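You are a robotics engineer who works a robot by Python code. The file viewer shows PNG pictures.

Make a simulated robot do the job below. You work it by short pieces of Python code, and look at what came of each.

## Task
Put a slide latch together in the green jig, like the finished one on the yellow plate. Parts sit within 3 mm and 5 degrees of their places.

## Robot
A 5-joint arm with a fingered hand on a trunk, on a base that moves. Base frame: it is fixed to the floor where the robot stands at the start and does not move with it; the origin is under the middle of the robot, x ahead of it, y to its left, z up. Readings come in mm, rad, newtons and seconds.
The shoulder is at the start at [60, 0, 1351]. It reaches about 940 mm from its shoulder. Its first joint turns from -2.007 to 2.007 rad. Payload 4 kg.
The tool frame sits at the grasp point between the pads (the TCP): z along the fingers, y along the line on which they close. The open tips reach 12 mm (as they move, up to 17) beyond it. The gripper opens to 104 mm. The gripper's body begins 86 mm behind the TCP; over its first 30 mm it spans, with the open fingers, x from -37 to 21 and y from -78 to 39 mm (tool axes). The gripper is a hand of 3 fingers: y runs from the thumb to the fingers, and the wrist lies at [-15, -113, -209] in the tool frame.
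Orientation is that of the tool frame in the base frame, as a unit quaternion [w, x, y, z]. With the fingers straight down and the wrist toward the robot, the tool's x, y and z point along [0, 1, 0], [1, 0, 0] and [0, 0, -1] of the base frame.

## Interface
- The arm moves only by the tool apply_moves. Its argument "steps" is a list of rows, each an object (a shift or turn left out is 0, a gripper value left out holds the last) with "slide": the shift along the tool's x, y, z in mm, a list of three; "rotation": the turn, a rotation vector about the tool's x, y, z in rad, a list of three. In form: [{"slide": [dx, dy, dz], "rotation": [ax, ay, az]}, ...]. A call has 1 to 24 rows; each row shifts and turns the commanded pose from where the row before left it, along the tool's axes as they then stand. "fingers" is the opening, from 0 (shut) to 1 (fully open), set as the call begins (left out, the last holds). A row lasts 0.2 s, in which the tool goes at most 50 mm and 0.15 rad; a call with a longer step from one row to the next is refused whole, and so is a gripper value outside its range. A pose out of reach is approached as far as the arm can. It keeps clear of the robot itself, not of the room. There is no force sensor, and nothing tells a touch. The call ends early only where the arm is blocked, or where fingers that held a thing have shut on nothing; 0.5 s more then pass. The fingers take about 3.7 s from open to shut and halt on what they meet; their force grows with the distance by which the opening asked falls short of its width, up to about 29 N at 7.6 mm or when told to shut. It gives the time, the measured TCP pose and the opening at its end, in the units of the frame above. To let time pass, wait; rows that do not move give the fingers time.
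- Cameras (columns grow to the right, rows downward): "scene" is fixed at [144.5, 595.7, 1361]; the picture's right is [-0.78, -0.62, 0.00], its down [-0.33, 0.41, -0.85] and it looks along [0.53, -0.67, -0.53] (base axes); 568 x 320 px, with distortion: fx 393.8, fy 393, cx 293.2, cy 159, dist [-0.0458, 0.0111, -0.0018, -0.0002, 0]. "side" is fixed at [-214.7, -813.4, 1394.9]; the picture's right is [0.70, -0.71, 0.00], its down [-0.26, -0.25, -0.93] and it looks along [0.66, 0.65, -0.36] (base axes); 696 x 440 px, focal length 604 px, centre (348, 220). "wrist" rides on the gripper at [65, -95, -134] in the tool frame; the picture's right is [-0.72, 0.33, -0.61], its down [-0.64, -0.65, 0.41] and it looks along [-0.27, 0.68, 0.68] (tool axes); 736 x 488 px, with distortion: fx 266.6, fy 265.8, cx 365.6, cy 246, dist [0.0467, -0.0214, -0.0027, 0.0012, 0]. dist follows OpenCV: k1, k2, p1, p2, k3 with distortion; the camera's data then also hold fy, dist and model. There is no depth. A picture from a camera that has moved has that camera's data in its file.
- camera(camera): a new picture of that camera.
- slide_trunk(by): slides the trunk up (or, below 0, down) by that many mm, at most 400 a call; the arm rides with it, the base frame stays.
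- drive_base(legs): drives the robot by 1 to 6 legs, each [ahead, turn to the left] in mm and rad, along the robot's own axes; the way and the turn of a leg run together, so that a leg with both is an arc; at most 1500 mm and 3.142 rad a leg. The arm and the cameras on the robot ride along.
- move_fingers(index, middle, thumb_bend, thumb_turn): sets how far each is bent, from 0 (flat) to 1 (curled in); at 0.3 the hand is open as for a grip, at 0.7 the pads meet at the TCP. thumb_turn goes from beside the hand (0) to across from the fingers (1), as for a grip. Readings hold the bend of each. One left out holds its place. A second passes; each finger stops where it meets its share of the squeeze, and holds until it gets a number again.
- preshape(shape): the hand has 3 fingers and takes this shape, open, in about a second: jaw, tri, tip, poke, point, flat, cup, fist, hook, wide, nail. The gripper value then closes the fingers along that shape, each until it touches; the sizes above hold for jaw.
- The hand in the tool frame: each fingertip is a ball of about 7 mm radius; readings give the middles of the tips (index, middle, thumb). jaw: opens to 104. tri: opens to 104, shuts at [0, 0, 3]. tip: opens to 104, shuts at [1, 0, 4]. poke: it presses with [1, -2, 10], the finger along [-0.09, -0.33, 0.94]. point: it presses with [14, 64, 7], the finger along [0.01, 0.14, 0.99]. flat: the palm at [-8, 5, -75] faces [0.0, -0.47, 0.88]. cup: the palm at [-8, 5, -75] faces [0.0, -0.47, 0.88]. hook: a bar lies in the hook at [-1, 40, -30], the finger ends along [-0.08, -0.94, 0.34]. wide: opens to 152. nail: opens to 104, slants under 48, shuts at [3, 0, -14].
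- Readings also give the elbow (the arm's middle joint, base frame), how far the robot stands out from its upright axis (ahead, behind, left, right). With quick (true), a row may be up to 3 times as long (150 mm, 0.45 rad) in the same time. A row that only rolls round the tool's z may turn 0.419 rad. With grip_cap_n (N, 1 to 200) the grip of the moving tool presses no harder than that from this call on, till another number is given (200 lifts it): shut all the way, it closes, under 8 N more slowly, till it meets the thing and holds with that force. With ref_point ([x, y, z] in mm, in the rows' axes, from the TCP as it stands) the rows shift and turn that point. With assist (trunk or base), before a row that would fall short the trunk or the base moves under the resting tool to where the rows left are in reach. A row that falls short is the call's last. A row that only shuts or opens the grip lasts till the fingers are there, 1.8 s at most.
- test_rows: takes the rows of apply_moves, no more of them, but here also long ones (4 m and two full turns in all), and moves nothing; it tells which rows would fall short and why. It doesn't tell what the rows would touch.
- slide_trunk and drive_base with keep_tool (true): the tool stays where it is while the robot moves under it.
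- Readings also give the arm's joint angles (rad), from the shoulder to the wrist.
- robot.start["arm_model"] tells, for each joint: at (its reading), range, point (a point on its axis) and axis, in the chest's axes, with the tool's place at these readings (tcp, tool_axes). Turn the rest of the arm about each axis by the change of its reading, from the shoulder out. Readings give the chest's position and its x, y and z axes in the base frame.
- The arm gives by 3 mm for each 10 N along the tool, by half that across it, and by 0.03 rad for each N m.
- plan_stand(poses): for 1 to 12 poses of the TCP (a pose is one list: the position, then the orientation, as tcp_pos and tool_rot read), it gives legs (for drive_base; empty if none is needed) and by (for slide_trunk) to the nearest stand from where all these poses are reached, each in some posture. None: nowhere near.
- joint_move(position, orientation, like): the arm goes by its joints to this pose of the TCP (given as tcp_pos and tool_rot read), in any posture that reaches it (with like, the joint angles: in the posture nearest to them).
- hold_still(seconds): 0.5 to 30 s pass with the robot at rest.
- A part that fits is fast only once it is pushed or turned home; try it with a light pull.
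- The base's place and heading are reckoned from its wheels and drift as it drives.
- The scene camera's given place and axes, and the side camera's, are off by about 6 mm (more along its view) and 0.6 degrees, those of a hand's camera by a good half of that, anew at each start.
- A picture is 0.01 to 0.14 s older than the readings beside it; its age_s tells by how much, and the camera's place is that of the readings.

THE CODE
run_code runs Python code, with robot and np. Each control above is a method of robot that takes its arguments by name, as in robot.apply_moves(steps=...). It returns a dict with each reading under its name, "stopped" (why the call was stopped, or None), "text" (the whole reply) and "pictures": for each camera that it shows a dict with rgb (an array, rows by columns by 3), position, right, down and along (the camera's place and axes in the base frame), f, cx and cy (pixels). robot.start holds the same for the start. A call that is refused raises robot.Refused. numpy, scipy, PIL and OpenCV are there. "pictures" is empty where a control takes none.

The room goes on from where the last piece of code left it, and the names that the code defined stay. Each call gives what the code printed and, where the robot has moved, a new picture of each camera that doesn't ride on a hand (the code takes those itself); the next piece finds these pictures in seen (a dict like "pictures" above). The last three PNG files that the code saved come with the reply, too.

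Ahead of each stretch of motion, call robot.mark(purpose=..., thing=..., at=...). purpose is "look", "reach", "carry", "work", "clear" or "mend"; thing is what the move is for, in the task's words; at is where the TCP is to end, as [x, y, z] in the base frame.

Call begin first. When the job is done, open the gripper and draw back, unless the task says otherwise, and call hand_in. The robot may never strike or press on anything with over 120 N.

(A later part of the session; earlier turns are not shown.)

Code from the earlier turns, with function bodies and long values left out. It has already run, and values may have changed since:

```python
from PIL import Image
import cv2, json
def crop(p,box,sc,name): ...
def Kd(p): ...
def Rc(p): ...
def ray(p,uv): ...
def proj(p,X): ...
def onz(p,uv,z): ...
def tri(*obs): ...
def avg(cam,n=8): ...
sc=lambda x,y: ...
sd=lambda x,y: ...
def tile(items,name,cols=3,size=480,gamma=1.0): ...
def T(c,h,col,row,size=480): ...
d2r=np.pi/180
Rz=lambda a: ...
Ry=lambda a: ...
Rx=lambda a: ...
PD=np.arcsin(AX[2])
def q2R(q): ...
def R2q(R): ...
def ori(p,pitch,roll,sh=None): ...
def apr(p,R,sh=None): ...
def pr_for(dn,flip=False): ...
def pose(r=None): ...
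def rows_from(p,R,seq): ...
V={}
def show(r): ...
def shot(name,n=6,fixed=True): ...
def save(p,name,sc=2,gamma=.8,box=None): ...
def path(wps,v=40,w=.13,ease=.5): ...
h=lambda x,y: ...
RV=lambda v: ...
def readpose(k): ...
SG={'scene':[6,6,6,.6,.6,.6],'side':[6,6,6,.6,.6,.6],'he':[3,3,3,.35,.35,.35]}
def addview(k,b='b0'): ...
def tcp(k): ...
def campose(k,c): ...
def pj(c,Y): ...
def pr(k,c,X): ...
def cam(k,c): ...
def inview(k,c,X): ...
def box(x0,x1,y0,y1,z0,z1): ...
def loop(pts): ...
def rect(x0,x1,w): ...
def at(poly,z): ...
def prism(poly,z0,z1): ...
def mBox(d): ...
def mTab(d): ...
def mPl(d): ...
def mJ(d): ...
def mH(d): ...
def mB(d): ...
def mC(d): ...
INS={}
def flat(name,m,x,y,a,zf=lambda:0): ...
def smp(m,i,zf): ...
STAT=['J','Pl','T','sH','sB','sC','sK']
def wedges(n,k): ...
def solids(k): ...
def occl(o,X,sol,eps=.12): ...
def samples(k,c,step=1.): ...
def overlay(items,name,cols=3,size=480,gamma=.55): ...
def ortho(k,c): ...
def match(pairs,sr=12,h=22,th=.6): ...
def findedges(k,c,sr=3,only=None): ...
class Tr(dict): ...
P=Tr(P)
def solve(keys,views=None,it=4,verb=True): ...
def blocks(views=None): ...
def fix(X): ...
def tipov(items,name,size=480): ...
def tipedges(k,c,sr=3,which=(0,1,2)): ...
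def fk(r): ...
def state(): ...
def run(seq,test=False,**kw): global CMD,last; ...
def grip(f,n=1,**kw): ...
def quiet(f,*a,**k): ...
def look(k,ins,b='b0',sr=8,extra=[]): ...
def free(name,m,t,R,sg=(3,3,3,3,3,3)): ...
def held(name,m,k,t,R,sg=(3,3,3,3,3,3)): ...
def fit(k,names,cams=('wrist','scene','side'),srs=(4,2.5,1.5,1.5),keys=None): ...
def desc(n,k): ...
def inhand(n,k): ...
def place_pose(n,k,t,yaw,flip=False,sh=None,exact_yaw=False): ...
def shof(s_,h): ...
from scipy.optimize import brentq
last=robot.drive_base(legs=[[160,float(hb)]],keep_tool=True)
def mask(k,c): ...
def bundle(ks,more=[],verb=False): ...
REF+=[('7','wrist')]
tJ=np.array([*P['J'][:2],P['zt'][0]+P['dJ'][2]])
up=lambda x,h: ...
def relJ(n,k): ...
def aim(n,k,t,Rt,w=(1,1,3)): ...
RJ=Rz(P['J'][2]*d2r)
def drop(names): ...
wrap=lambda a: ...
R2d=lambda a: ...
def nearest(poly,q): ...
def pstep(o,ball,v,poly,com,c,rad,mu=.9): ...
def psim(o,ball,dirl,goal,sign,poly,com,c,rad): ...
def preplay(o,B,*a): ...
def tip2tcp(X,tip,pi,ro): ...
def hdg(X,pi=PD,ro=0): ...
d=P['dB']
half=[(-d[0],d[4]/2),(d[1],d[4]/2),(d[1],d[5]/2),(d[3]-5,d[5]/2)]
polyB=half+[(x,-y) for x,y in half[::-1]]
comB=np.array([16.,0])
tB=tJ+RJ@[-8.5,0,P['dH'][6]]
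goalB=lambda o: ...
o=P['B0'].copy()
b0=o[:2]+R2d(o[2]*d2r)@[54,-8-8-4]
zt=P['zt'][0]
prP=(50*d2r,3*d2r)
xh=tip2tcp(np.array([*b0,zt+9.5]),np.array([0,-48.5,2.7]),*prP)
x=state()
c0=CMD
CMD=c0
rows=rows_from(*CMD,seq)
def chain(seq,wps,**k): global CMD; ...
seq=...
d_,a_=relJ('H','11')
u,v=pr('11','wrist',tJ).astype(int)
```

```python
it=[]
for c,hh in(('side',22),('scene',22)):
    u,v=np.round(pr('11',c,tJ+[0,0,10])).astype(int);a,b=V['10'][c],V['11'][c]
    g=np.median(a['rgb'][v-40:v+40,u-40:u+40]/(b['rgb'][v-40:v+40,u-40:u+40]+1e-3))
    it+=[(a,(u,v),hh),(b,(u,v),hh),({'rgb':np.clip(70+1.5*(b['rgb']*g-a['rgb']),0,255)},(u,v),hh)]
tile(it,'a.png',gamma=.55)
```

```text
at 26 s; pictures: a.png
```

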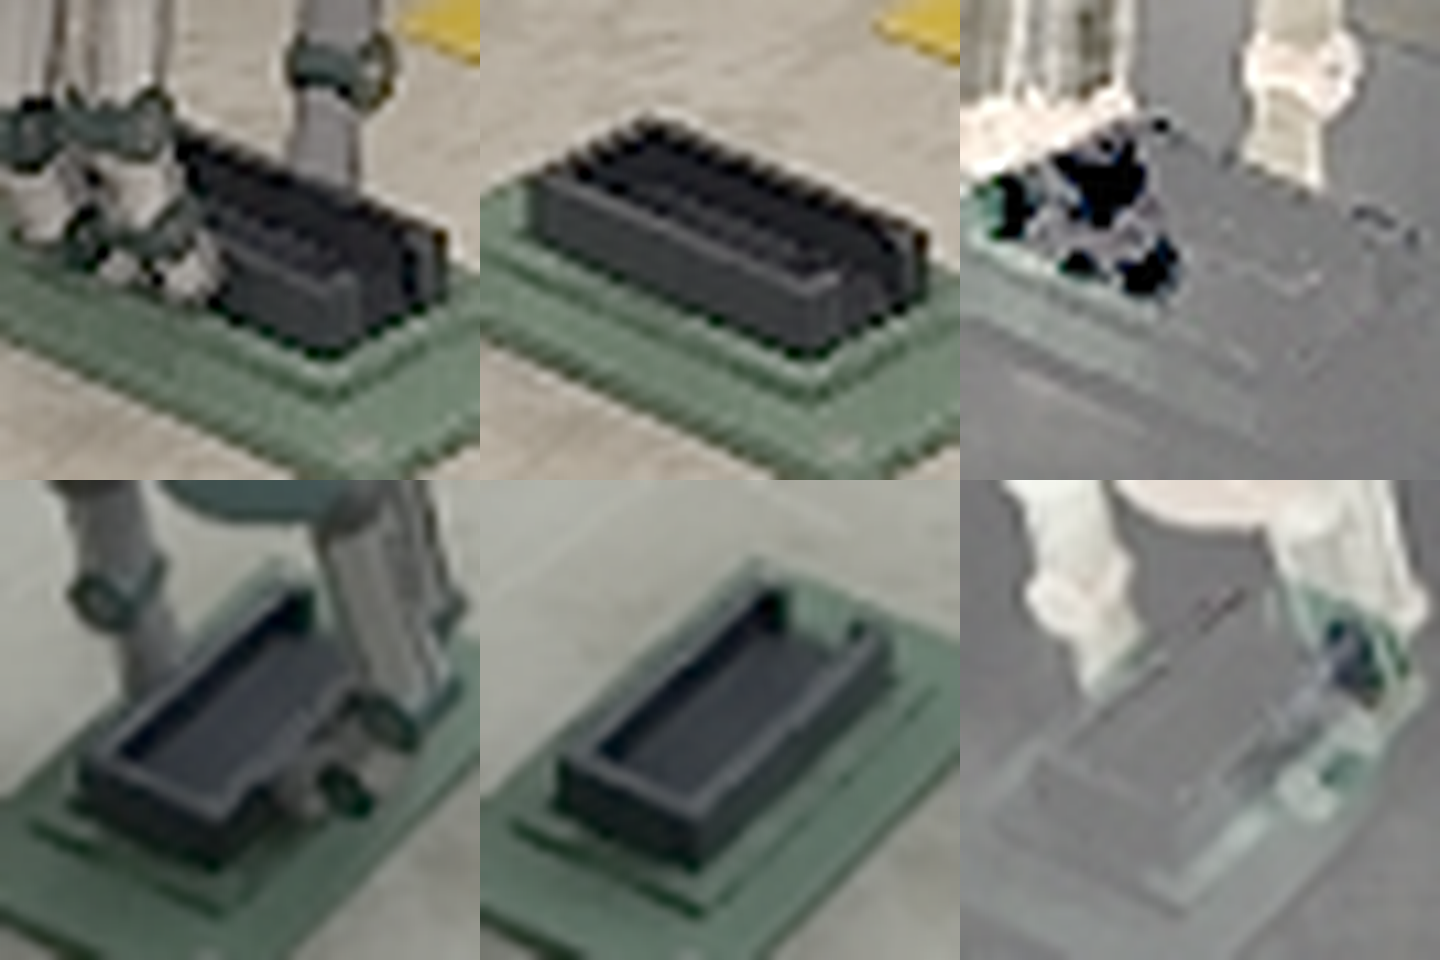

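```python
SG['H']=[.5,.5,1,.15,.15,1];drop(['H']);fit('11',['H','J'],keys=['v11','H'],srs=(1.5,1.2));relJ('H','11')
robot.mark(purpose='reach',thing='latch bolt',at=[float(v) for v in xh[:3]])
run(seq[13:]);REF+=[('11','wrist')];look('12',['H','B0','C0','K0'],b='b1');fit('12',['B0'],srs=(2,1.5));desc('B0','12')
for c in('scene','side','wrist'):tipedges('12',c,1.5)
bundle(list('012347')+['11','12'],['H1','H2','H'],True);print(tcp('12')[0]-CMD[0])
overlay([('12',c,'B0',65) for c in('wrist','scene','side')],'a.png');save(V['12']['wrist'],'b.png')
```

```text
H in jig frame [-0.28  0.15  1.67] ypr [ 0.46 -0.1  -0.07]
{'t': 29.2, 'stopped': None, 'tcp_pos': [844.4, 218.3, 789.9], 'tool_rot': [0.003, 0.59, 0.807, 0.03], 'finger_gap': 85.6, 'bend': [0.38, 0.38, 0.36, 0.98], 'fingertips': [[5.1, 48.9, 4.1], [-11.4, 48.6, 4.4], [0.7, -50.2, 3.5]], 'joint angles': [-0.513, 1.187, 0.0, 1.405, 0.0, -0.148, 0.049], 'chest position': [160.6, -13.1, 1182.4], 'robot x, y, heading': [161.9, -15.0, -0.168]}
err [ 0.01 -0.28  0.62] [-0.16 -0.07  0.27]
12 n 219 [-0.21  0.48 -1.14  0.04  0.15 -0.06] [844.09 219.07 788.87]
B0 pos [849.19 177.91 760.58] h 0.0 ypr [173.2   0.    0. ]
scene [-3.04 -6.69 -1.07 -0.26  0.03 -0.31] +- [0.8  0.81 0.71 0.01 0.01 0.07]
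side [ 9.99  6.95 -3.49 -0.12 -0.23  0.17] +- [1.43 1.36 0.76 0.01 0.01 0.07]
he [-0.31  0.24  3.75  0.38 -0.25 -0.03] +- [0.22 0.23 0.33 0.05 0.05 0.07]
zt [760.14] +- [0.33]
rt [6.52 8.1 ] +- [0.17 0.25]
b1 [ 0.12 -0.13  0.07] +- [0.43 0.64 0.08]
v0 [-0.29  0.85 -0.05 -0.01  0.05  0.02] +- [0.48 0.46 0.34 0.06 0.05 0.06]
v1 [-0.49 -0.48  0.9   0.05 -0.01  0.05] +- [0.48 0.45 0.23 0.05 0.05 0.07]
v2 [-0.33  0.48 -0.04  0.08  0.04  0.02] +- [0.28 0.28 0.19 0.05 0.05 0.06]
v3 [ 1.34 -0.08  0.51 -0.08 -0.09  0.09] +- [0.3  0.3  0.19 0.05 0.05 0.06]
v4 [ 0.14 -0.14 -0.12 -0.   -0.05 -0.01] +- [0.3  0.29 0.2  0.05 0.05 0.06]
v5 [ 0.03 -0.24  0.05  0.   -0.07 -0.02] +- [0.3  0.3  0.21 0.05 0.05 0.06]
v6 [-0.41  0.07 -0.6  -0.1   0.    0.09] +- [0.29 0.32 0.22 0.05 0.06 0.07]
v7 [-0.35 -0.33  0.16 -0.03 -0.04  0.01] +- [0.28 0.29 0.21 0.05 0.05 0.06]
v8 [ 0.9   0.22 -0.26 -0.03  0.05 -0.01] +- [0.28 0.28 0.2  0.05 0.08 0.06]
v9 [-0.34  0.39  0.01 -0.07  0.07  0.06] +- [0.28 0.28 0.21 0.05 0.08 0.06]
v10 [-0.49  0.25 -0.06  0.04  0.11  0.03] +- [0.29 0.28 0.21 0.05 0.08 0.06]
v11 [ 0.38 -0.47  0.92 -0.06 -0.08 -0.01] +- [0.27 0.27 0.21 0.05 0.05 0.06]
v12 [-0.11 -0.06 -1.11  0.01  0.14 -0.07] +- [0.41 0.43 0.21 0.05 0.06 0.06]
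J [573.77  31.12 -86.36] +- [0.28 0.27 0.07]
H0 [558.19 219.46 104.73] +- [0.32 0.3  0.1 ]
B0 [848.95 177.28 172.69] +- [0.56 0.47 0.16]
C0 [ 772.67 -225.12  151.21] +- [0.62 0.55 0.28]
K0 [ 884.63 -268.82  -48.08] +- [0.76 0.71 1.47]
Pl [742.6   42.21 -86.15] +- [0.38 0.36 0.09]
T [752.38  36.79 -86.2 ] +- [0.5  0.48 0.09]
sam [755.45  50.71 -86.36  -8.47  -1.77  -8.07  10.41  25.55] +- [0.39 0.4  0.12 0.46 0.18 0.18 0.18 0.15]
dH [75.41 34.9  19.57 27.79  3.96  4.66  7.38 16.35] +- [0.12 0.08 0.09 0.1  0.11 0.17 0.16 0.27]
dJ [129.34  73.4    7.38  76.67  37.01   6.06   5.16] +- [0.16 0.09 0.04 0.14 0.09 0.05 0.05]
dB [19.6  36.29 56.42 65.27 26.09 15.74 11.9   2.85 16.11 11.83 25.32] +- [0.36 0.32 0.31 0.34 0.2  0.1  0.14 0.57 0.41 0.37 0.27]
dC [78.65 42.25 13.15  3.68  2.78 -7.9  21.58 11.99] +- [0.15 0.13 0.17 0.1  0.1  0.66 0.86 0.73]
dK [29.82 21.59 12.08] +- [0.15 0.13 0.14]
dP [129.79 111.53   2.23] +- [0.18 0.18 0.09]
dT [909.16 620.64] +- [1.19 0.95]
H1 [-0.39 -1.67  0.1   0.55 -0.75  1.13] +- [0.16 0.26 0.36 0.43 0.36 0.27]
H2 [-0.21  0.01  1.11 -0.2   0.31 -0.16] +- [0.15 0.19 0.31 0.28 0.21 0.18]
H [ 0.07  0.01  1.58 -0.1   0.06  0.22] +- [0.29 0.28 0.39 0.14 0.15 0.17]
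med res 0.2105523831140192
[-0.11  0.5  -0.38]
at 29 s; pictures: scene, side, a.png, b.png
```

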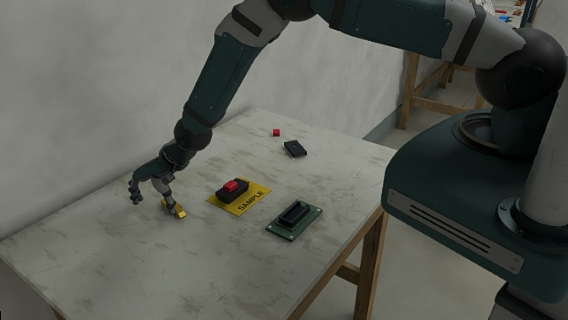

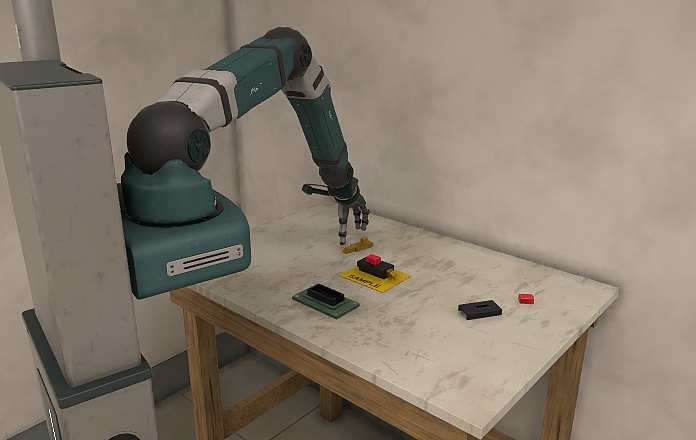

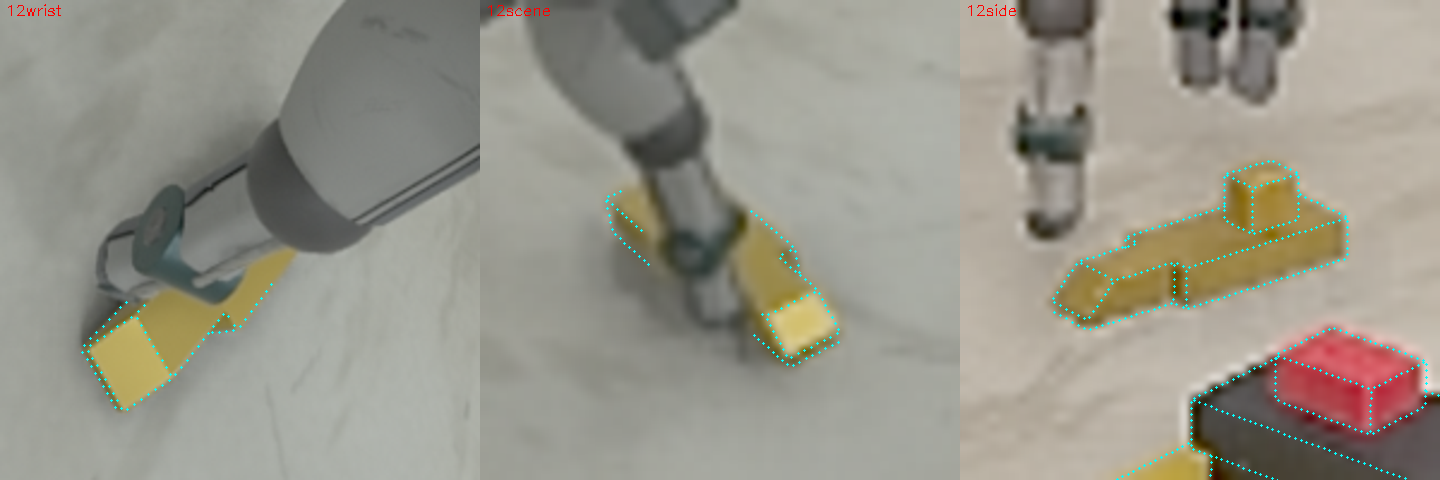

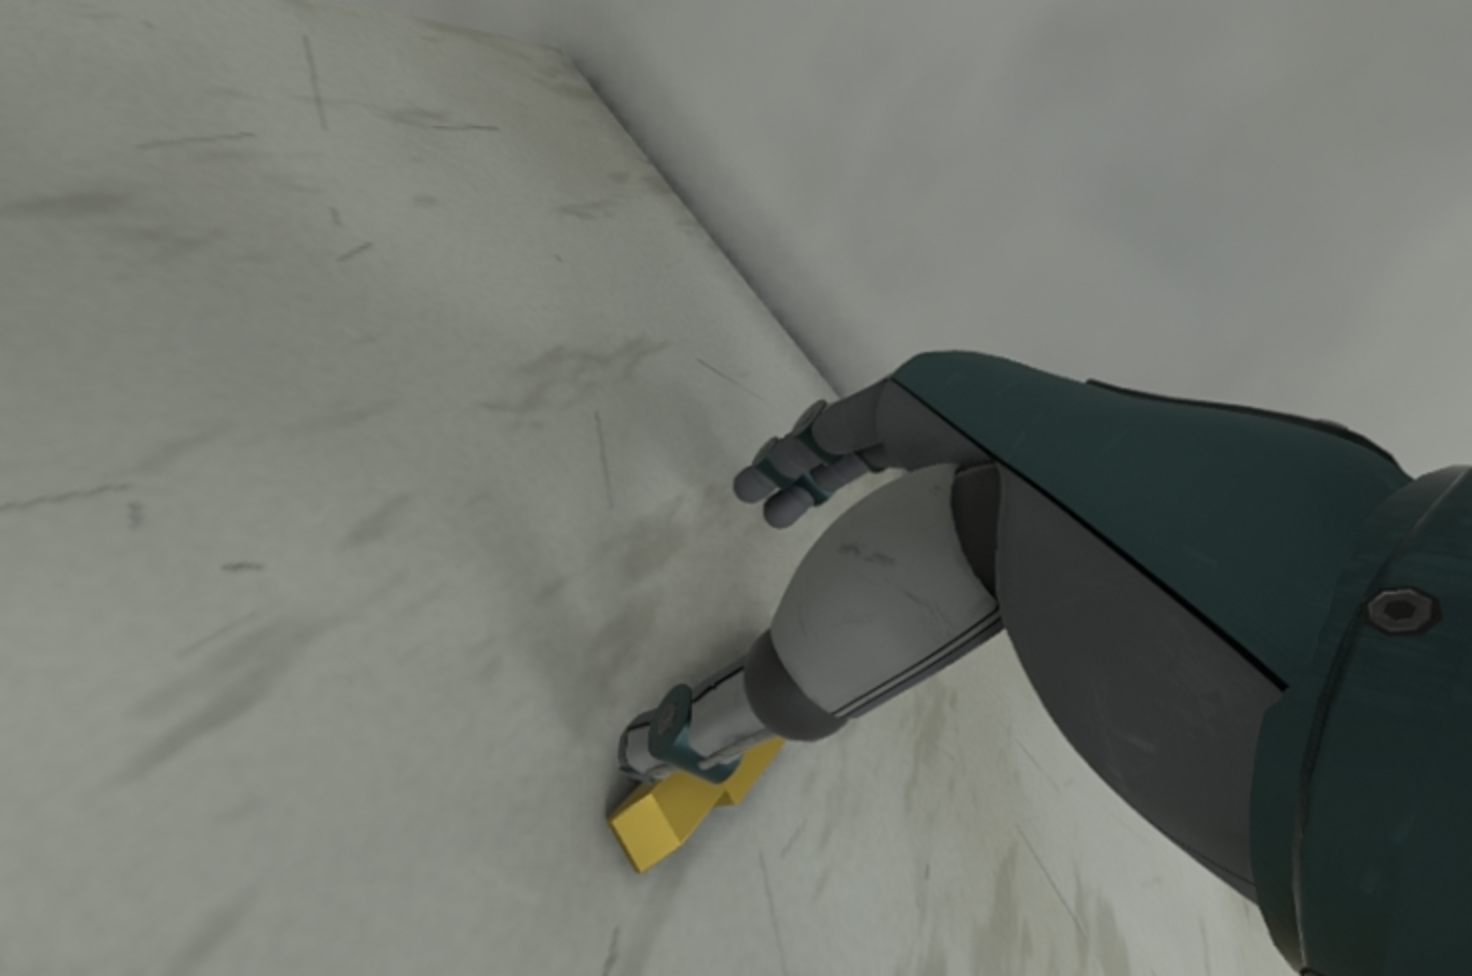

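```python
def planeimg(k,c,O,U,W,ur,wr,sc=12,gamma=.6,ticks=None):
    uu,ww=np.meshgrid(np.arange(*ur,1/sc),np.arange(wr[1],wr[0],-1/sc));X=O+uu[...,None]*U+ww[...,None]*W;uv=pr(k,c,X).astype(np.float32)
    a=(255*(np.clip(V[k][c]['rgb'],0,255)/255)**gamma).astype(np.float32);im=np.clip(cv2.remap(a,uv[...,0],uv[...,1],cv2.INTER_CUBIC),0,255).astype(np.uint8)
    for t in ticks or []:
        y=int((wr[1]-t)*sc);im[y,::6]=(0,255,255);cv2.putText(im,str(t),(2,y-2),0,.4,(255,255,0))
    cv2.putText(im,k+c,(60,14),0,.5,(255,0,0));return im
tj,RJ=INS['J'][1]('0');d=P['dJ'];tJ=tj+[0,0,d[2]];Z=np.array([0,0,1.])
ims=[planeimg('2','wrist',tJ+RJ[:,1]*d[4]/2,RJ[:,0],Z,(-45,45),(-4,10),ticks=[0,5.2]),planeimg('3','wrist',tJ+RJ[:,1]*d[4]/2,RJ[:,0],Z,(-45,45),(-4,10),ticks=[0,5.2]),planeimg('4','wrist',tJ+RJ[:,1]*d[4]/2,RJ[:,0],Z,(-45,45),(-4,10),ticks=[0,5.2]),
planeimg('2','wrist',tJ+RJ[:,0]*d[3]/2,RJ[:,1],Z,(-45,45),(-4,10),ticks=[0,5.2]),planeimg('7','wrist',tJ+RJ[:,0]*d[3]/2,RJ[:,1],Z,(-45,45),(-4,10),ticks=[0,5.2]),planeimg('4','wrist',tJ-RJ[:,0]*(d[3]/2+d[5]),RJ[:,1],Z,(-45,45),(-4,10),ticks=[0,5.2])]
Image.fromarray(np.vstack(ims)).save('a.png')
ims=[planeimg(k,c,tJ-RJ[:,1]*17.45,RJ[:,0],Z,(-45,45),(0,28),sc=8,gamma=.45,ticks=[5.2,19.6]) for c in('side','scene') for k in('10','12')]
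th,Rh=INS['H0'][1]('0');ims+=[planeimg('0',c,th+Rh[:,1]*17.45,-Rh[:,0],Z,(-45,45),(0,28),sc=8,gamma=.45,ticks=[5.2,19.6]) for c in('side','scene')]
Image.fromarray(np.vstack([np.hstack(ims[i:i+2]) for i in(0,2,4)])).save('b.png')
```

```text
at 29 s; pictures: a.png, b.png
```

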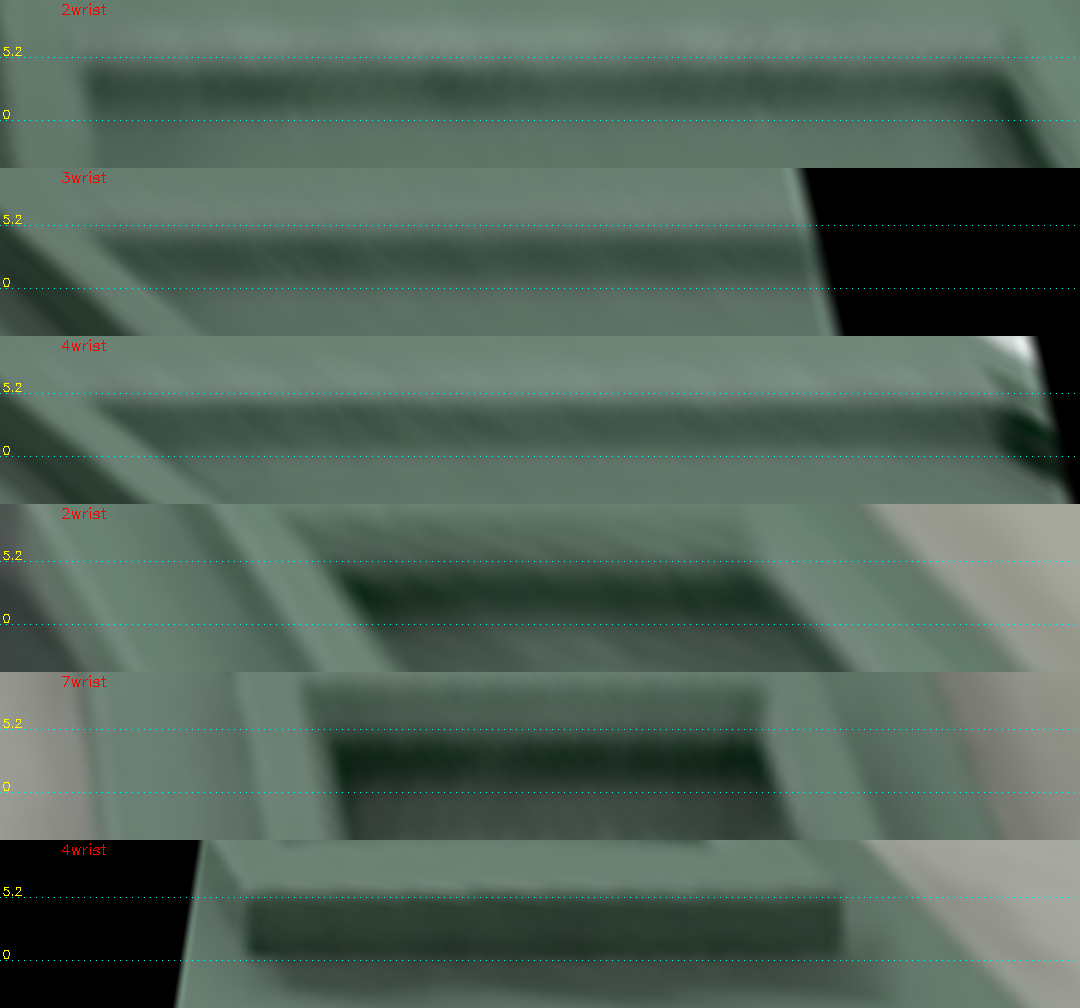

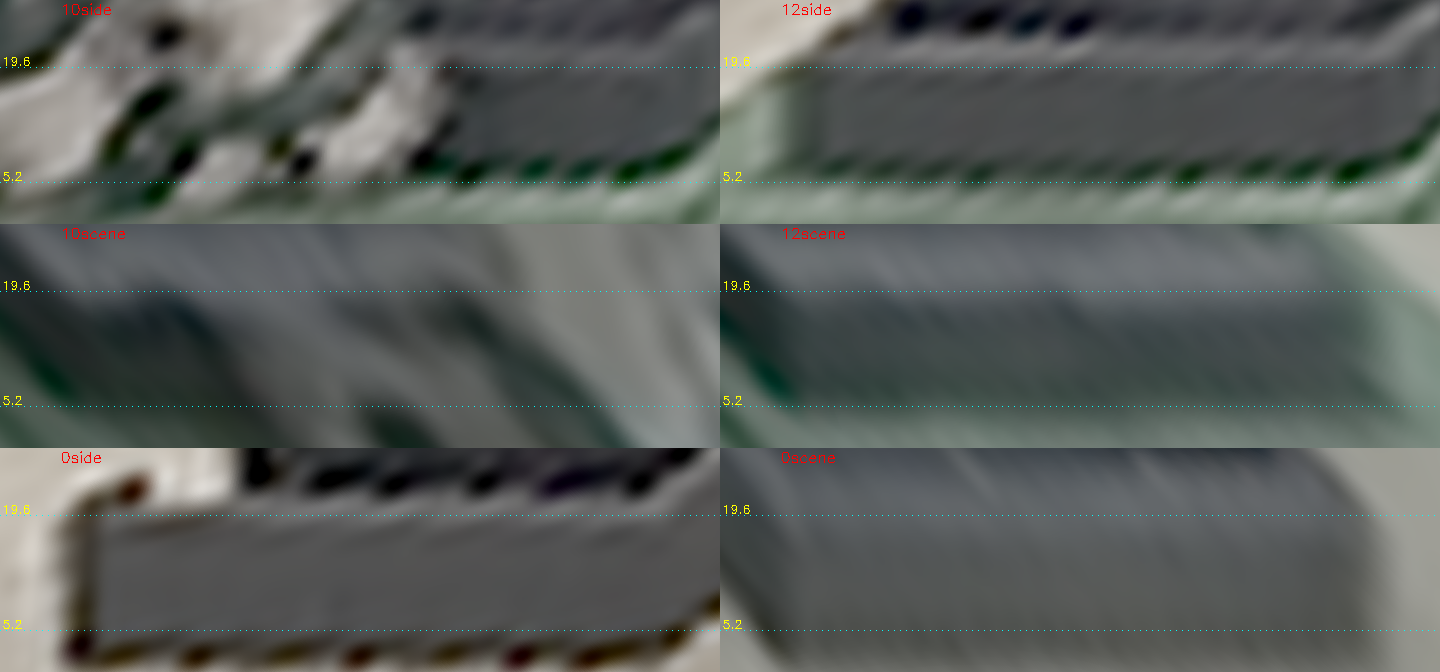

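```python
zt=P['zt'][0];tip=np.array([.3,-49.8,3.])
def pushseq(B,z,tip,prr,step=9,off=np.zeros(3)):
    l=np.r_[0,np.cumsum(np.linalg.norm(np.diff(B,axis=0),axis=1))];n=max(1,int(np.ceil(l[-1]/step)));o=[]
    for u in np.linspace(0,l[-1],n+1)[1:]:
        x=tip2tcp(np.array([np.interp(u,l,B[:,0]),np.interp(u,l,B[:,1]),z])-off,tip,*prr);o.append((x[:3],ori(x[:3],*prr)))
    return o
o=P['B0'].copy();b0=(CMD[0]+CMD[1]@tip)[:2];print(R2d(o[2]*d2r).T@(b0-o[:2]))
o2,B=psim(o,b0,[.2,1],lambda q:245,1,polyB,comB,25,8)
robot.mark(purpose='work',thing='latch bolt',at=[float(v) for v in pushseq(B,zt+10,tip,prP)[-1][0]])
seq=path([tip2tcp(np.array([*b0,zt+10.3]),tip,*prP)],v=8,ease=1)+pushseq(B,zt+10,tip,prP)
run(seq)
flat('B1','B',*o2);look('13',['H','B1','C0','K0'],b='b1');print(o2,tcp('13')[0]-CMD[0])
overlay([('13',c,'B1',65) for c in('wrist','scene','side')],'a.png')
```

```text
[ 55.   -20.07]
{'t': 31.7, 'stopped': None, 'tcp_pos': [862.9, 148.3, 777.0], 'tool_rot': [0.004, 0.634, 0.773, 0.031], 'finger_gap': 83.0, 'bend': [0.38, 0.38, 0.38, 0.98], 'fingertips': [[5.1, 48.9, 4.1], [-11.4, 48.6, 4.4], [0.7, -50.2, 3.5]], 'joint angles': [-0.405, 1.208, 0.0, 1.408, 0.0, -0.175, 0.051], 'chest position': [160.4, -13.1, 1182.4], 'robot x, y, heading': [161.9, -15.0, -0.168]}
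err [ 0.27 -0.85  1.3 ] [-0.02 -0.08  0.04]
13 n 174 [-0.55  0.41  0.13  0.01  0.07 -0.  ] [861.79 149.22 776.82]
[847.71 174.73 245.04] [-0.83  0.08  1.12]
at 32 s; pictures: scene, side, a.png
```

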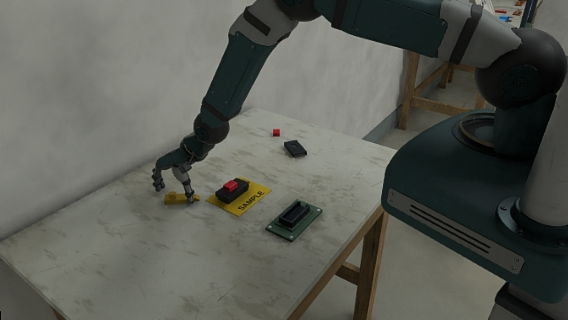

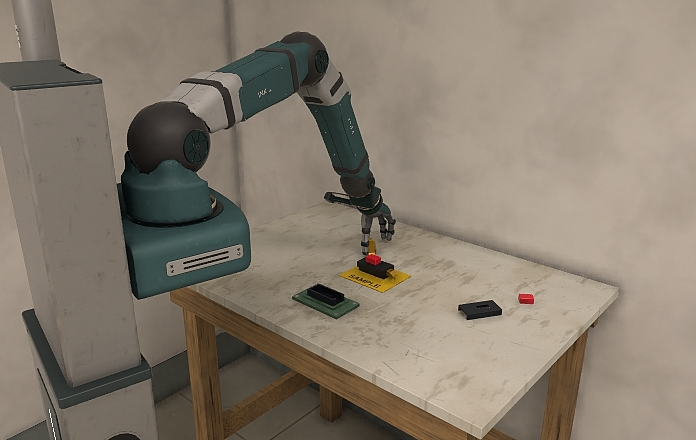

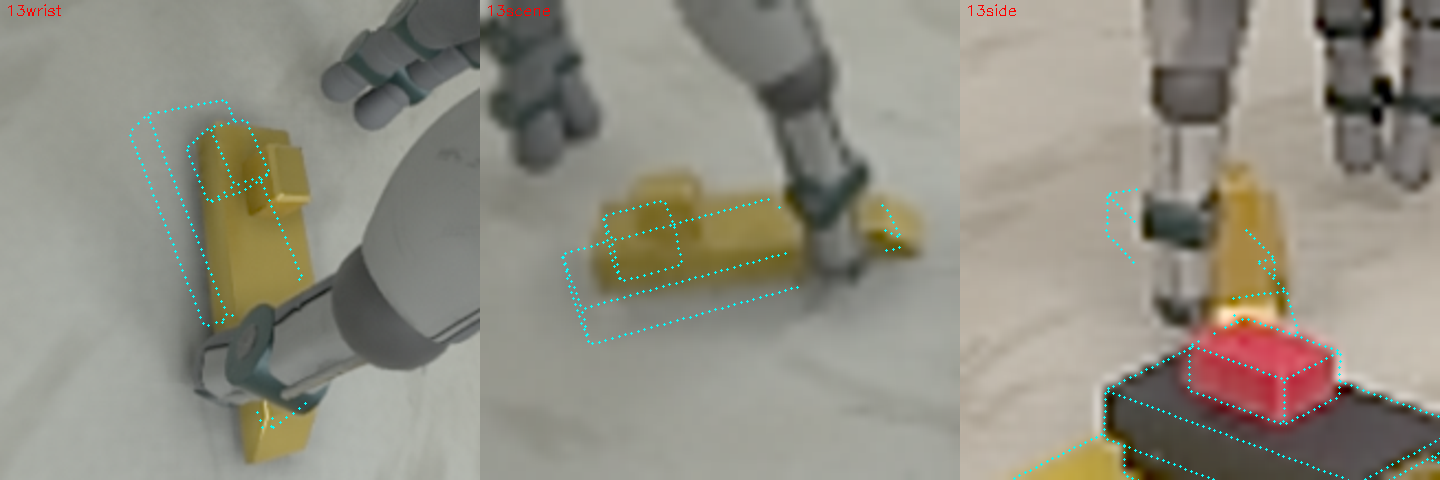

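```python
def search(n,k,rng=(20,20,24),cams=('wrist','scene')):
    base=P[n].copy()
    for rg,st,sg in((rng,(2,2,3),2.),((3,3,4),(.7,.7,1),1.)):
        base=P[n].copy();j=V[k]['ins'].index(n);g=np.array(np.meshgrid(*[np.arange(-r,r+.01,s_) for r,s_ in zip(rg,st)])).reshape(3,-1).T;sc=np.zeros(len(g))
        for c in cams:
            m0=mask(k,c);V[k]['m'+c]=m0*0+1;A,_=samples(k,c,4 if c=='wrist' else 1.5);V[k]['m'+c]=m0;A=A[A[:,0]==j]
            im=cv2.GaussianBlur(V[k][c]['rgb'][...,2].astype(np.float32),(0,0),sg if c=='wrist' else .6);gy,gx=np.gradient(im);gx*=m0;gy*=m0
            for a in np.unique(g[:,2]):
                I=np.where(g[:,2]==a)[0];R=Rz(a*d2r);c0=np.array([*base[:2],0]);X=((A[:,3:6]-c0)@R.T+c0)[None]+np.c_[g[I,:2],0*I][:,None]
                uv=pr(k,c,X);t=pr(k,c,X+A[:,6:9]@R.T)-uv;t/=np.linalg.norm(t,axis=-1)[...,None];u=np.clip(uv[...,0].round().astype(int),0,im.shape[1]-1);v=np.clip(uv[...,1].round().astype(int),0,im.shape[0]-1)
                sc[I]+=np.sqrt(np.abs(gx[v,u]*t[...,1]-gy[v,u]*t[...,0])).sum(1)
        P[n]=base+g[sc.argmax()]
search('B1','13');fit('13',['B1'],srs=(2,1.5));print(P['B1'],goalB(P['B1'])%360)
def tipw(k,tip):p,R=tcp(k);return p+R@tip
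o=P['B1'].copy();bw=tipw('13',tip);print(R2d(o[2]*d2r).T@(bw[:2]-o[:2]),bw[2]-zt)
for c in(25,30,35):
  for cx in(16,20):print(c,cx,preplay(P['B0'],B,polyB,np.array([cx,0]),c,8))
overlay([('13',c,'B1',65) for c in('wrist','scene','side')],'a.png')
```

```text
[854.97 160.97 226.46] 280.7170510070997
[ 44.11 -15.86] 11.13472763813104
25 16 [847.71 174.73 245.04]
25 20 [846.05 175.83 247.5 ]
30 16 [853.88 169.61 235.3 ]
30 20 [853.4  170.06 236.09]
35 16 [858.72 164.11 226.62]
35 20 [858.88 163.89 226.3 ]
at 32 s; pictures: a.png
```

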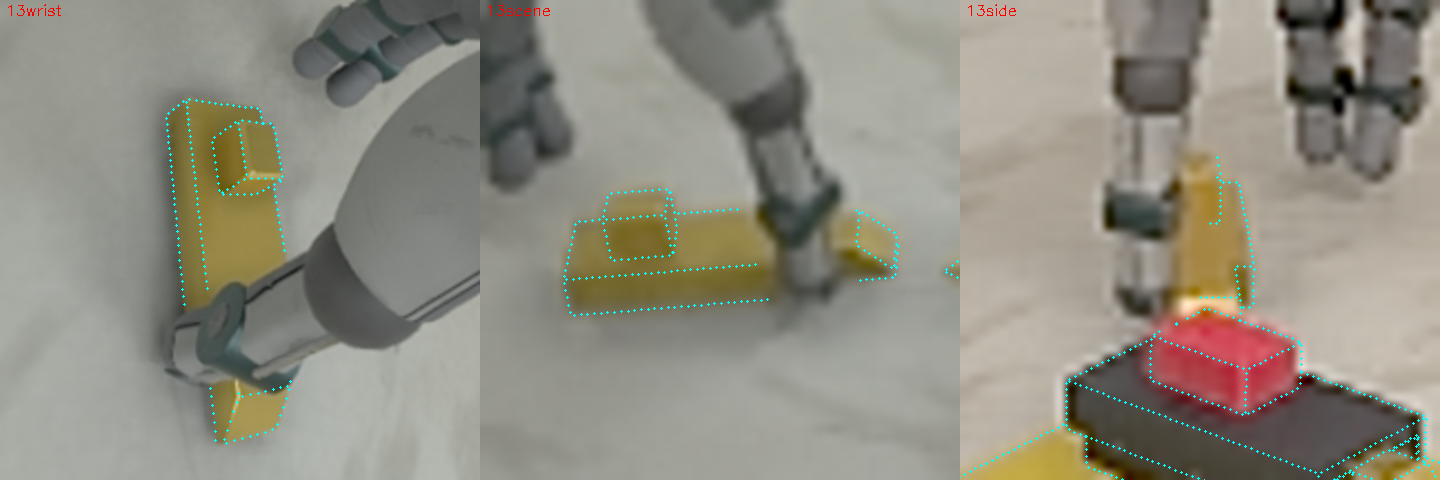

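```python
def pinsim(o,ball,dirl,goal,sign,com,c):
    o=np.array(o,float);B=[np.array(ball,float)];q=R2d(o[2]*d2r).T@(B[0]-o[:2]);r=q-com;vl=np.array(dirl)/np.linalg.norm(dirl)*.1
    while sign*wrap(goal(o)-o[2])>0 and len(B)<3000:
        B.append(B[-1]+R2d(o[2]*d2r)@vl);o[2]+=(r[0]*vl[1]-r[1]*vl[0])/(c*c+r@r)/d2r;o[:2]=B[-1]-R2d(o[2]*d2r)@q
    return o,np.array(B)
o2,B=pinsim(o,bw[:2],[.25,1],lambda q:goalB(q)-5,1,comB,34);print(o2,B[-1],len(B)*.1)
off=tcp('13')[0]-CMD[0];seq=pushseq(B,zt+10.6,tip,prP,off=off)
robot.mark(purpose='work',thing='latch bolt',at=[float(v) for v in seq[-1][0]])
run(seq)
flat('B2','B',*o2);look('14',['H','B2','C0','K0'],b='b1');search('B2','14');fit('14',['B2'],srs=(2,1.5));o=P['B2'].copy();print(o,goalB(o)%360)
bw=tipw('14',tip);print(R2d(o[2]*d2r).T@(bw[:2]-o[:2]),bw[2]-zt,tcp('14')[0]-CMD[0])
overlay([('14',c,'B2',65) for c in('wrist','scene','side')],'a.png')
```

```text
[873.43 153.32 274.73] [861.27 108.05] 59.6
{'t': 33.5, 'stopped': None, 'tcp_pos': [911.2, 115.5, 777.7], 'tool_rot': [0.005, 0.657, 0.753, 0.029], 'finger_gap': 84.4, 'bend': [0.38, 0.38, 0.37, 0.98], 'fingertips': [[5.1, 48.9, 4.1], [-11.4, 48.6, 4.4], [0.7, -50.2, 3.5]], 'joint angles': [-0.342, 1.293, 0.0, 1.197, 0.0, -0.047, 0.049], 'chest position': [160.3, -13.2, 1182.4], 'robot x, y, heading': [161.9, -15.0, -0.168]}
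err [-0.11  1.45  2.53] [-0.18  0.06  0.24]
14 n 123 [-0.41 -0.81 -0.46  0.05  0.   -0.05] [911.11 115.27 777.16]
[872.66 153.98 276.63] 279.7626927911534
[ 43.46 -15.86] 11.534547263298691 [-0.19  1.22  1.98]
at 33 s; pictures: scene, side, a.png
```

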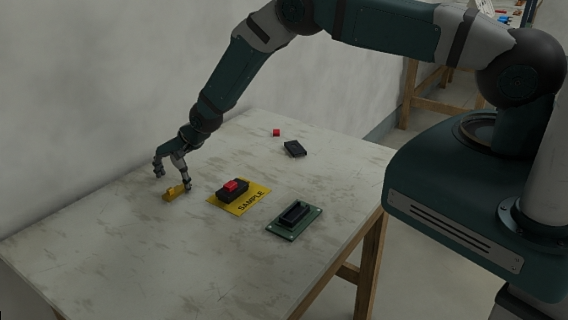

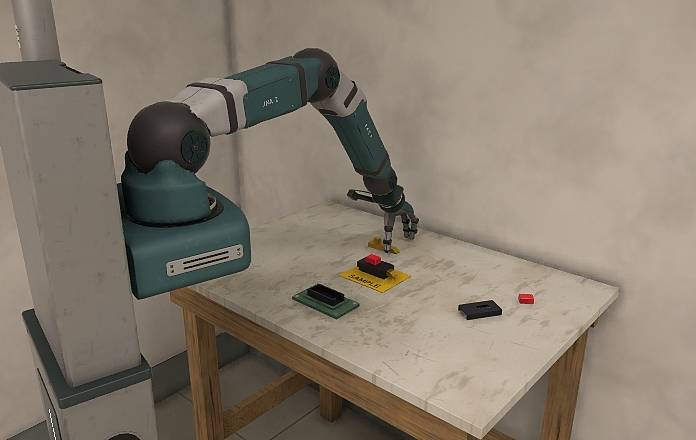

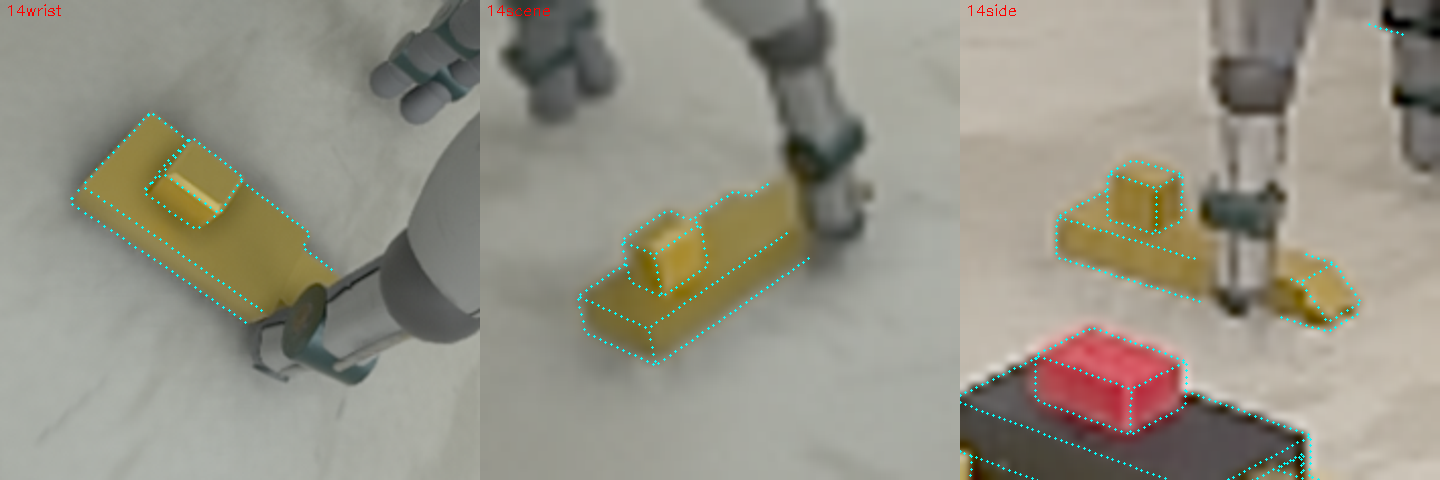

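```python
def grasp_pose(X,yaw,g,beta=0):
    # tool point g at X, closing line heading = yaw
    def mk(ph):return tip2tcp(np.array(X,float),np.array(g,float),*pr_for([np.sin(ph),np.sin(beta*d2r),np.cos(ph)]))
    def f(ph):x=mk(ph);R=ori(x[:3],*x[3:]);return wrap(np.arctan2(R[1,1],R[0,1])/d2r-yaw)
    ph=brentq(f,-.6,.6);return mk(ph),ph/d2r
tH,RH=INS['H'][1]('14');yH=np.arctan2(RH[1,0],RH[0,0])/d2r;RH=Rz(yH*d2r);tH[2]=tJ[2]+1.0;print(tH,yH)
tB=tH+RH@[-8.2,0,P['dH'][6]];gB=[-2.3,-1,3.8]
xpl,ph=grasp_pose(tB+[0,0,21],yH+90,gB);print(xpl,ph)
def goalfor(xpl,g,dyaw=-90):
    def f(o):x=tip2tcp(np.array([o[0],o[1],780.]),np.array(g),*xpl[3:]);return hdg(x,*x[3:])+dyaw
    return f
goalB=goalfor(xpl,gB);print(goalB(o)%360)
o2,B=pinsim(o,bw[:2],[.25,1],goalB,1,comB,32.5);print(o2,len(B)*.1)
off=tcp('14')[0]-CMD[0];seq=pushseq(B,bw[2],tip,prP,off=off);seq+=seq[-1:]
xe=np.array([*seq[-1][0],*prP]);Rb=Rz(o2[2]*d2r)
sh_=lambda x,v:x+np.r_[v,0,0]
seq=chain(seq,[sh_(xe,Rb@[3,-8,2]),sh_(xe,Rb@[-6,-22,13])],v=12)
run(seq)
flat('B3','B',*o2);look('15',['H','B3','C0','K0'],b='b1');search('B3','15',(6,6,6));fit('15',['B3'],srs=(2,1.5));o=P['B3'].copy();print(o,goalB(o)%360)
if abs(wrap(goalB(o)-o[2]))<1.6:
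    xg,ph=grasp_pose([*o[:2],zt+21],o[2]+90,gB);print(xg,ph)
    robot.mark(purpose='reach',thing='latch bolt',at=[float(v) for v in xg[:3]])
    run(path([sh_(xg,Rb@[8,2,3]),xg],v=9),fingers=.32)
    look('16',['H','B3','C0','K0'],b='b1');fit('16',['B3'],srs=(2,1.5));t,R=INS['B3'][1]('16');print([R.T@(tipw('16',np.array(f))-t) for f in last['fingertips']])
    overlay([('16',c,'B3',55) for c in('wrist','scene','side')],'a.png')
```

```text
[573.83  31.48 768.52] -86.09311545101959
[574.12  41.83 800.81   0.92   0.08] -2.824594378103831
280.1337033345136
[874.03 154.15 280.19] 4.3
{'t': 35.1, 'stopped': None, 'tcp_pos': [893.3, 115.5, 789.3], 'tool_rot': [0.005, 0.657, 0.753, 0.032], 'finger_gap': 84.8, 'bend': [0.38, 0.38, 0.37, 0.98], 'fingertips': [[5.1, 48.9, 4.1], [-11.4, 48.6, 4.4], [0.7, -50.2, 3.5]], 'joint angles': [-0.349, 1.222, 0.0, 1.321, 0.0, -0.101, 0.054], 'chest position': [160.4, -13.1, 1182.4], 'robot x, y, heading': [161.9, -15.0, -0.168]}
err [0.5  0.17 1.05] [ 0.07 -0.17 -0.13]
15 n 148 [-0.52 -0.16 -0.26 -0.04  0.05  0.07] [892.6  116.17 788.97]
[873.81 154.06 279.05] 280.11689663423886
[874.47 156.25 785.08   0.92   0.1 ] -3.5803343119236493
{'t': 36.8, 'stopped': None, 'tcp_pos': [874.5, 156.5, 786.1], 'tool_rot': [-0.023, 0.648, 0.761, 0.021], 'finger_gap': 33.0, 'bend': [0.58, 0.58, 0.58, 1.0], 'fingertips': [[6.3, 22.9, 4.1], [-11.1, 22.7, 3.1], [0.2, -23.9, 2.9]], 'joint angles': [-0.41, 1.215, 0.0, 1.323, 0.0, -0.047, 0.099], 'chest position': [160.4, -13.2, 1182.4], 'robot x, y, heading': [161.9, -15.0, -0.168]}
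err [0.03 0.25 1.02] [ 0.01 -0.12  0.11]
16 n 164 [-0.29 -0.4   0.64 -0.06  0.01  0.03] [873.77 156.73 786.71]
[array([-9.56, 23.45, 22.9 ]), array([ 7.87, 23.19, 22.84]), array([ -3.56, -23.37,  23.65])]
at 37 s; pictures: scene, side, a.png
```

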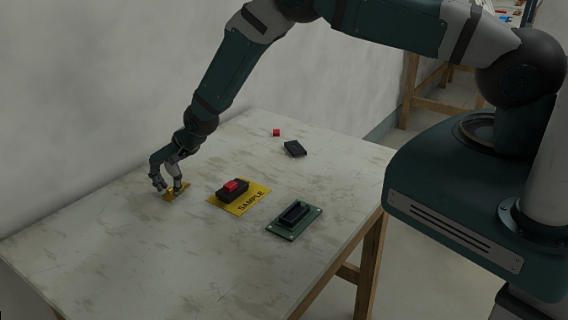

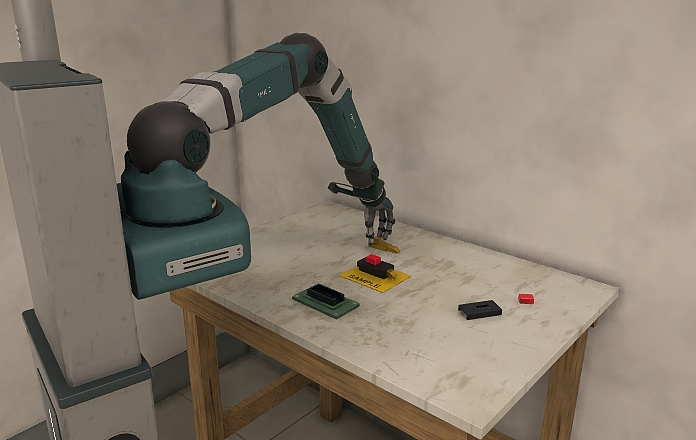

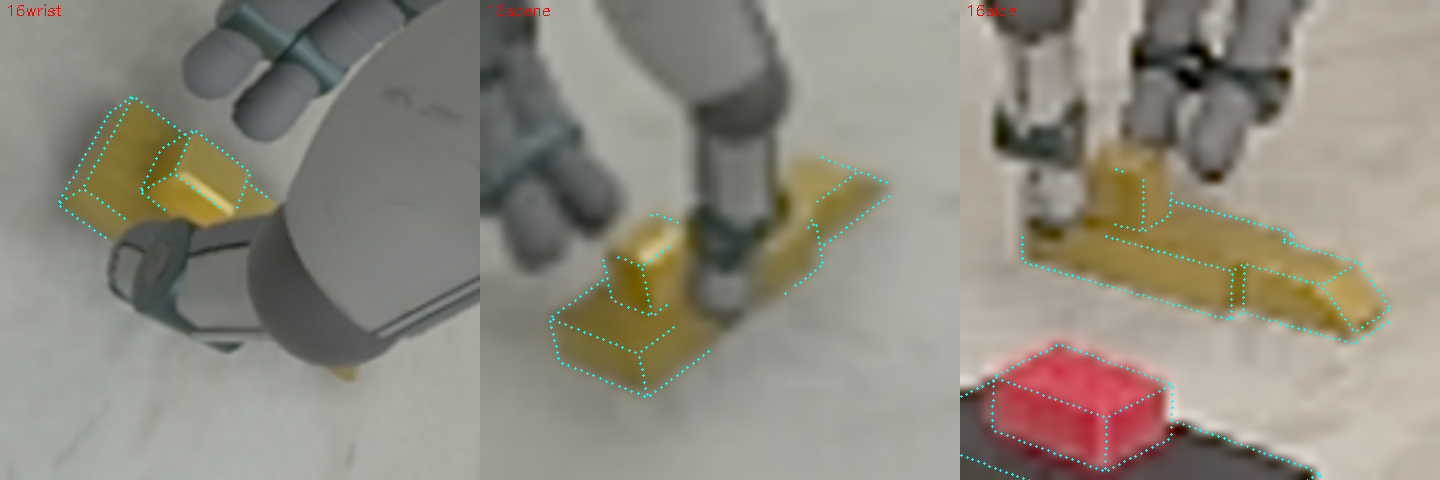

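```python
x=sh_(state(),R@[.9,.5,-2.4]);q=(x[:3],ori(x[:3],*x[3:]))
run([q,q],fingers=0,grip_cap_n=16)
held('B4','B','16',*INS['B3'][1]('16'));look('17',['H','B3','C0','K0'],b='b1');held('B4','B','17',*INS['B3'][1]('17'),sg=(2,2,1,2,2,3));V['17']['ins']=STAT+['H','B4','C0','K0']
fit('17',['B4']);t,R=desc('B4','17');print([R.T@(tipw('17',np.array(f))-t) for f in last['fingertips']])
print(place_pose('B4','17',tB,yH),place_pose('B4','17',tB,yH,exact_yaw=True))
overlay([('17',c,'B4',55) for c in('wrist','scene','side')],'a.png')
```

```text
{'t': 37.7, 'stopped': None, 'tcp_pos': [874.2, 155.7, 784.3], 'tool_rot': [-0.023, 0.648, 0.761, 0.021], 'finger_gap': 11.3, 'bend': [0.66, 0.64, 0.65, 1.0], 'fingertips': [[6.0, 12.7, 5.2], [-11.7, 13.3, 4.0], [1.1, -15.1, 3.4]], 'joint angles': [-0.41, 1.222, 0.0, 1.318, 0.0, -0.049, 0.101], 'chest position': [160.5, -13.2, 1182.4], 'robot x, y, heading': [161.9, -15.0, -0.168]}
err [-0.92  0.25  1.62] [ 0.01 -0.12  0.19]
17 n 170 [-0.21  0.3   0.06 -0.03  0.02  0.05] [873.9  156.88 784.41]
B4 pos [873.62 153.81 760.56] h 0.42 ypr [-80.39   0.3    0.55]
[array([-9.31, 13.72, 18.87]), array([ 8.43, 14.22, 19.08]), array([ -4.47, -14.1 ,  20.6 ])]
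(array([574.08,  42.82, 799.72,   0.93,   0.09]), np.float64(-0.12422901812060937), array([-86.22,   0.  ,   0.  ])) (array([574.07,  42.86, 799.71,   0.93,   0.09]), np.float64(-1.179825486867019e-07), array([-86.09,  -0.08,   0.01]))
at 38 s; pictures: scene, side, a.png
```

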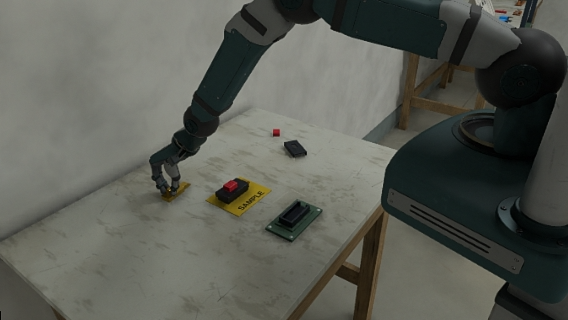

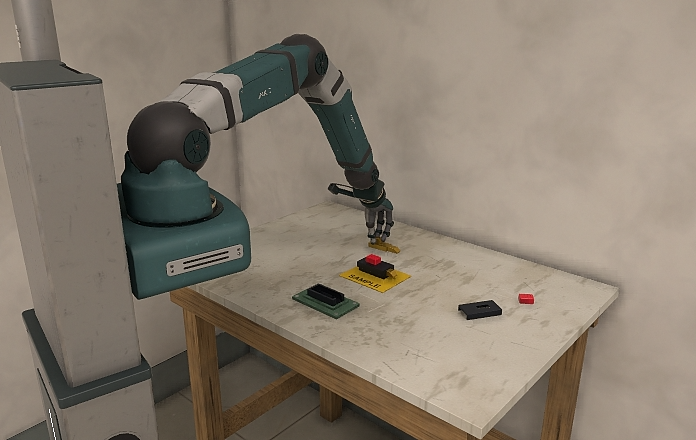

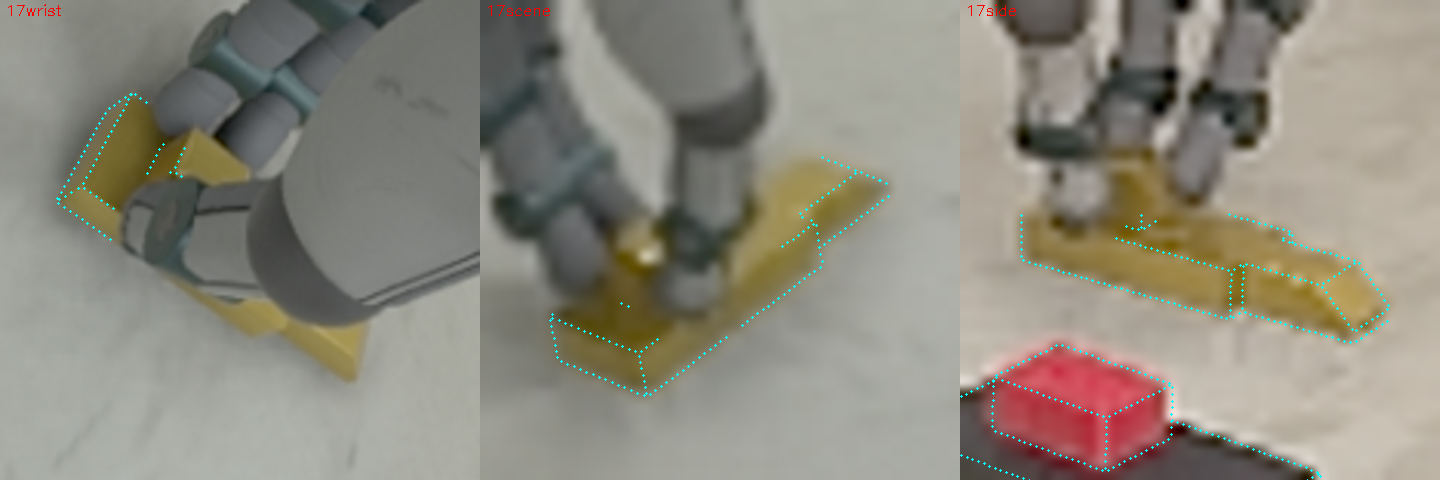

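```python
r=robot.test_rows(steps=[{'slide':[0,0,-5]}]);print(r['text'],{k:r.get(k) for k in('finger_gap','fingertips','bend')})
w=avg('wrist');save(w,'a.png');tile([(V['17']['wrist'],(375,305),60),(w,(375,305),60)],'b.png',cols=2,size=700,gamma=.6)
```

```text
every row is in reach
fingertips at the last pose, as now bent (base frame): [[885.0, 163.0, 784.0], [890.0, 147.0, 784.0], [860.0, 154.0, 786.0]] {'finger_gap': None, 'fingertips': None, 'bend': None}
at 38 s; pictures: scene, side, a.png, b.png
```

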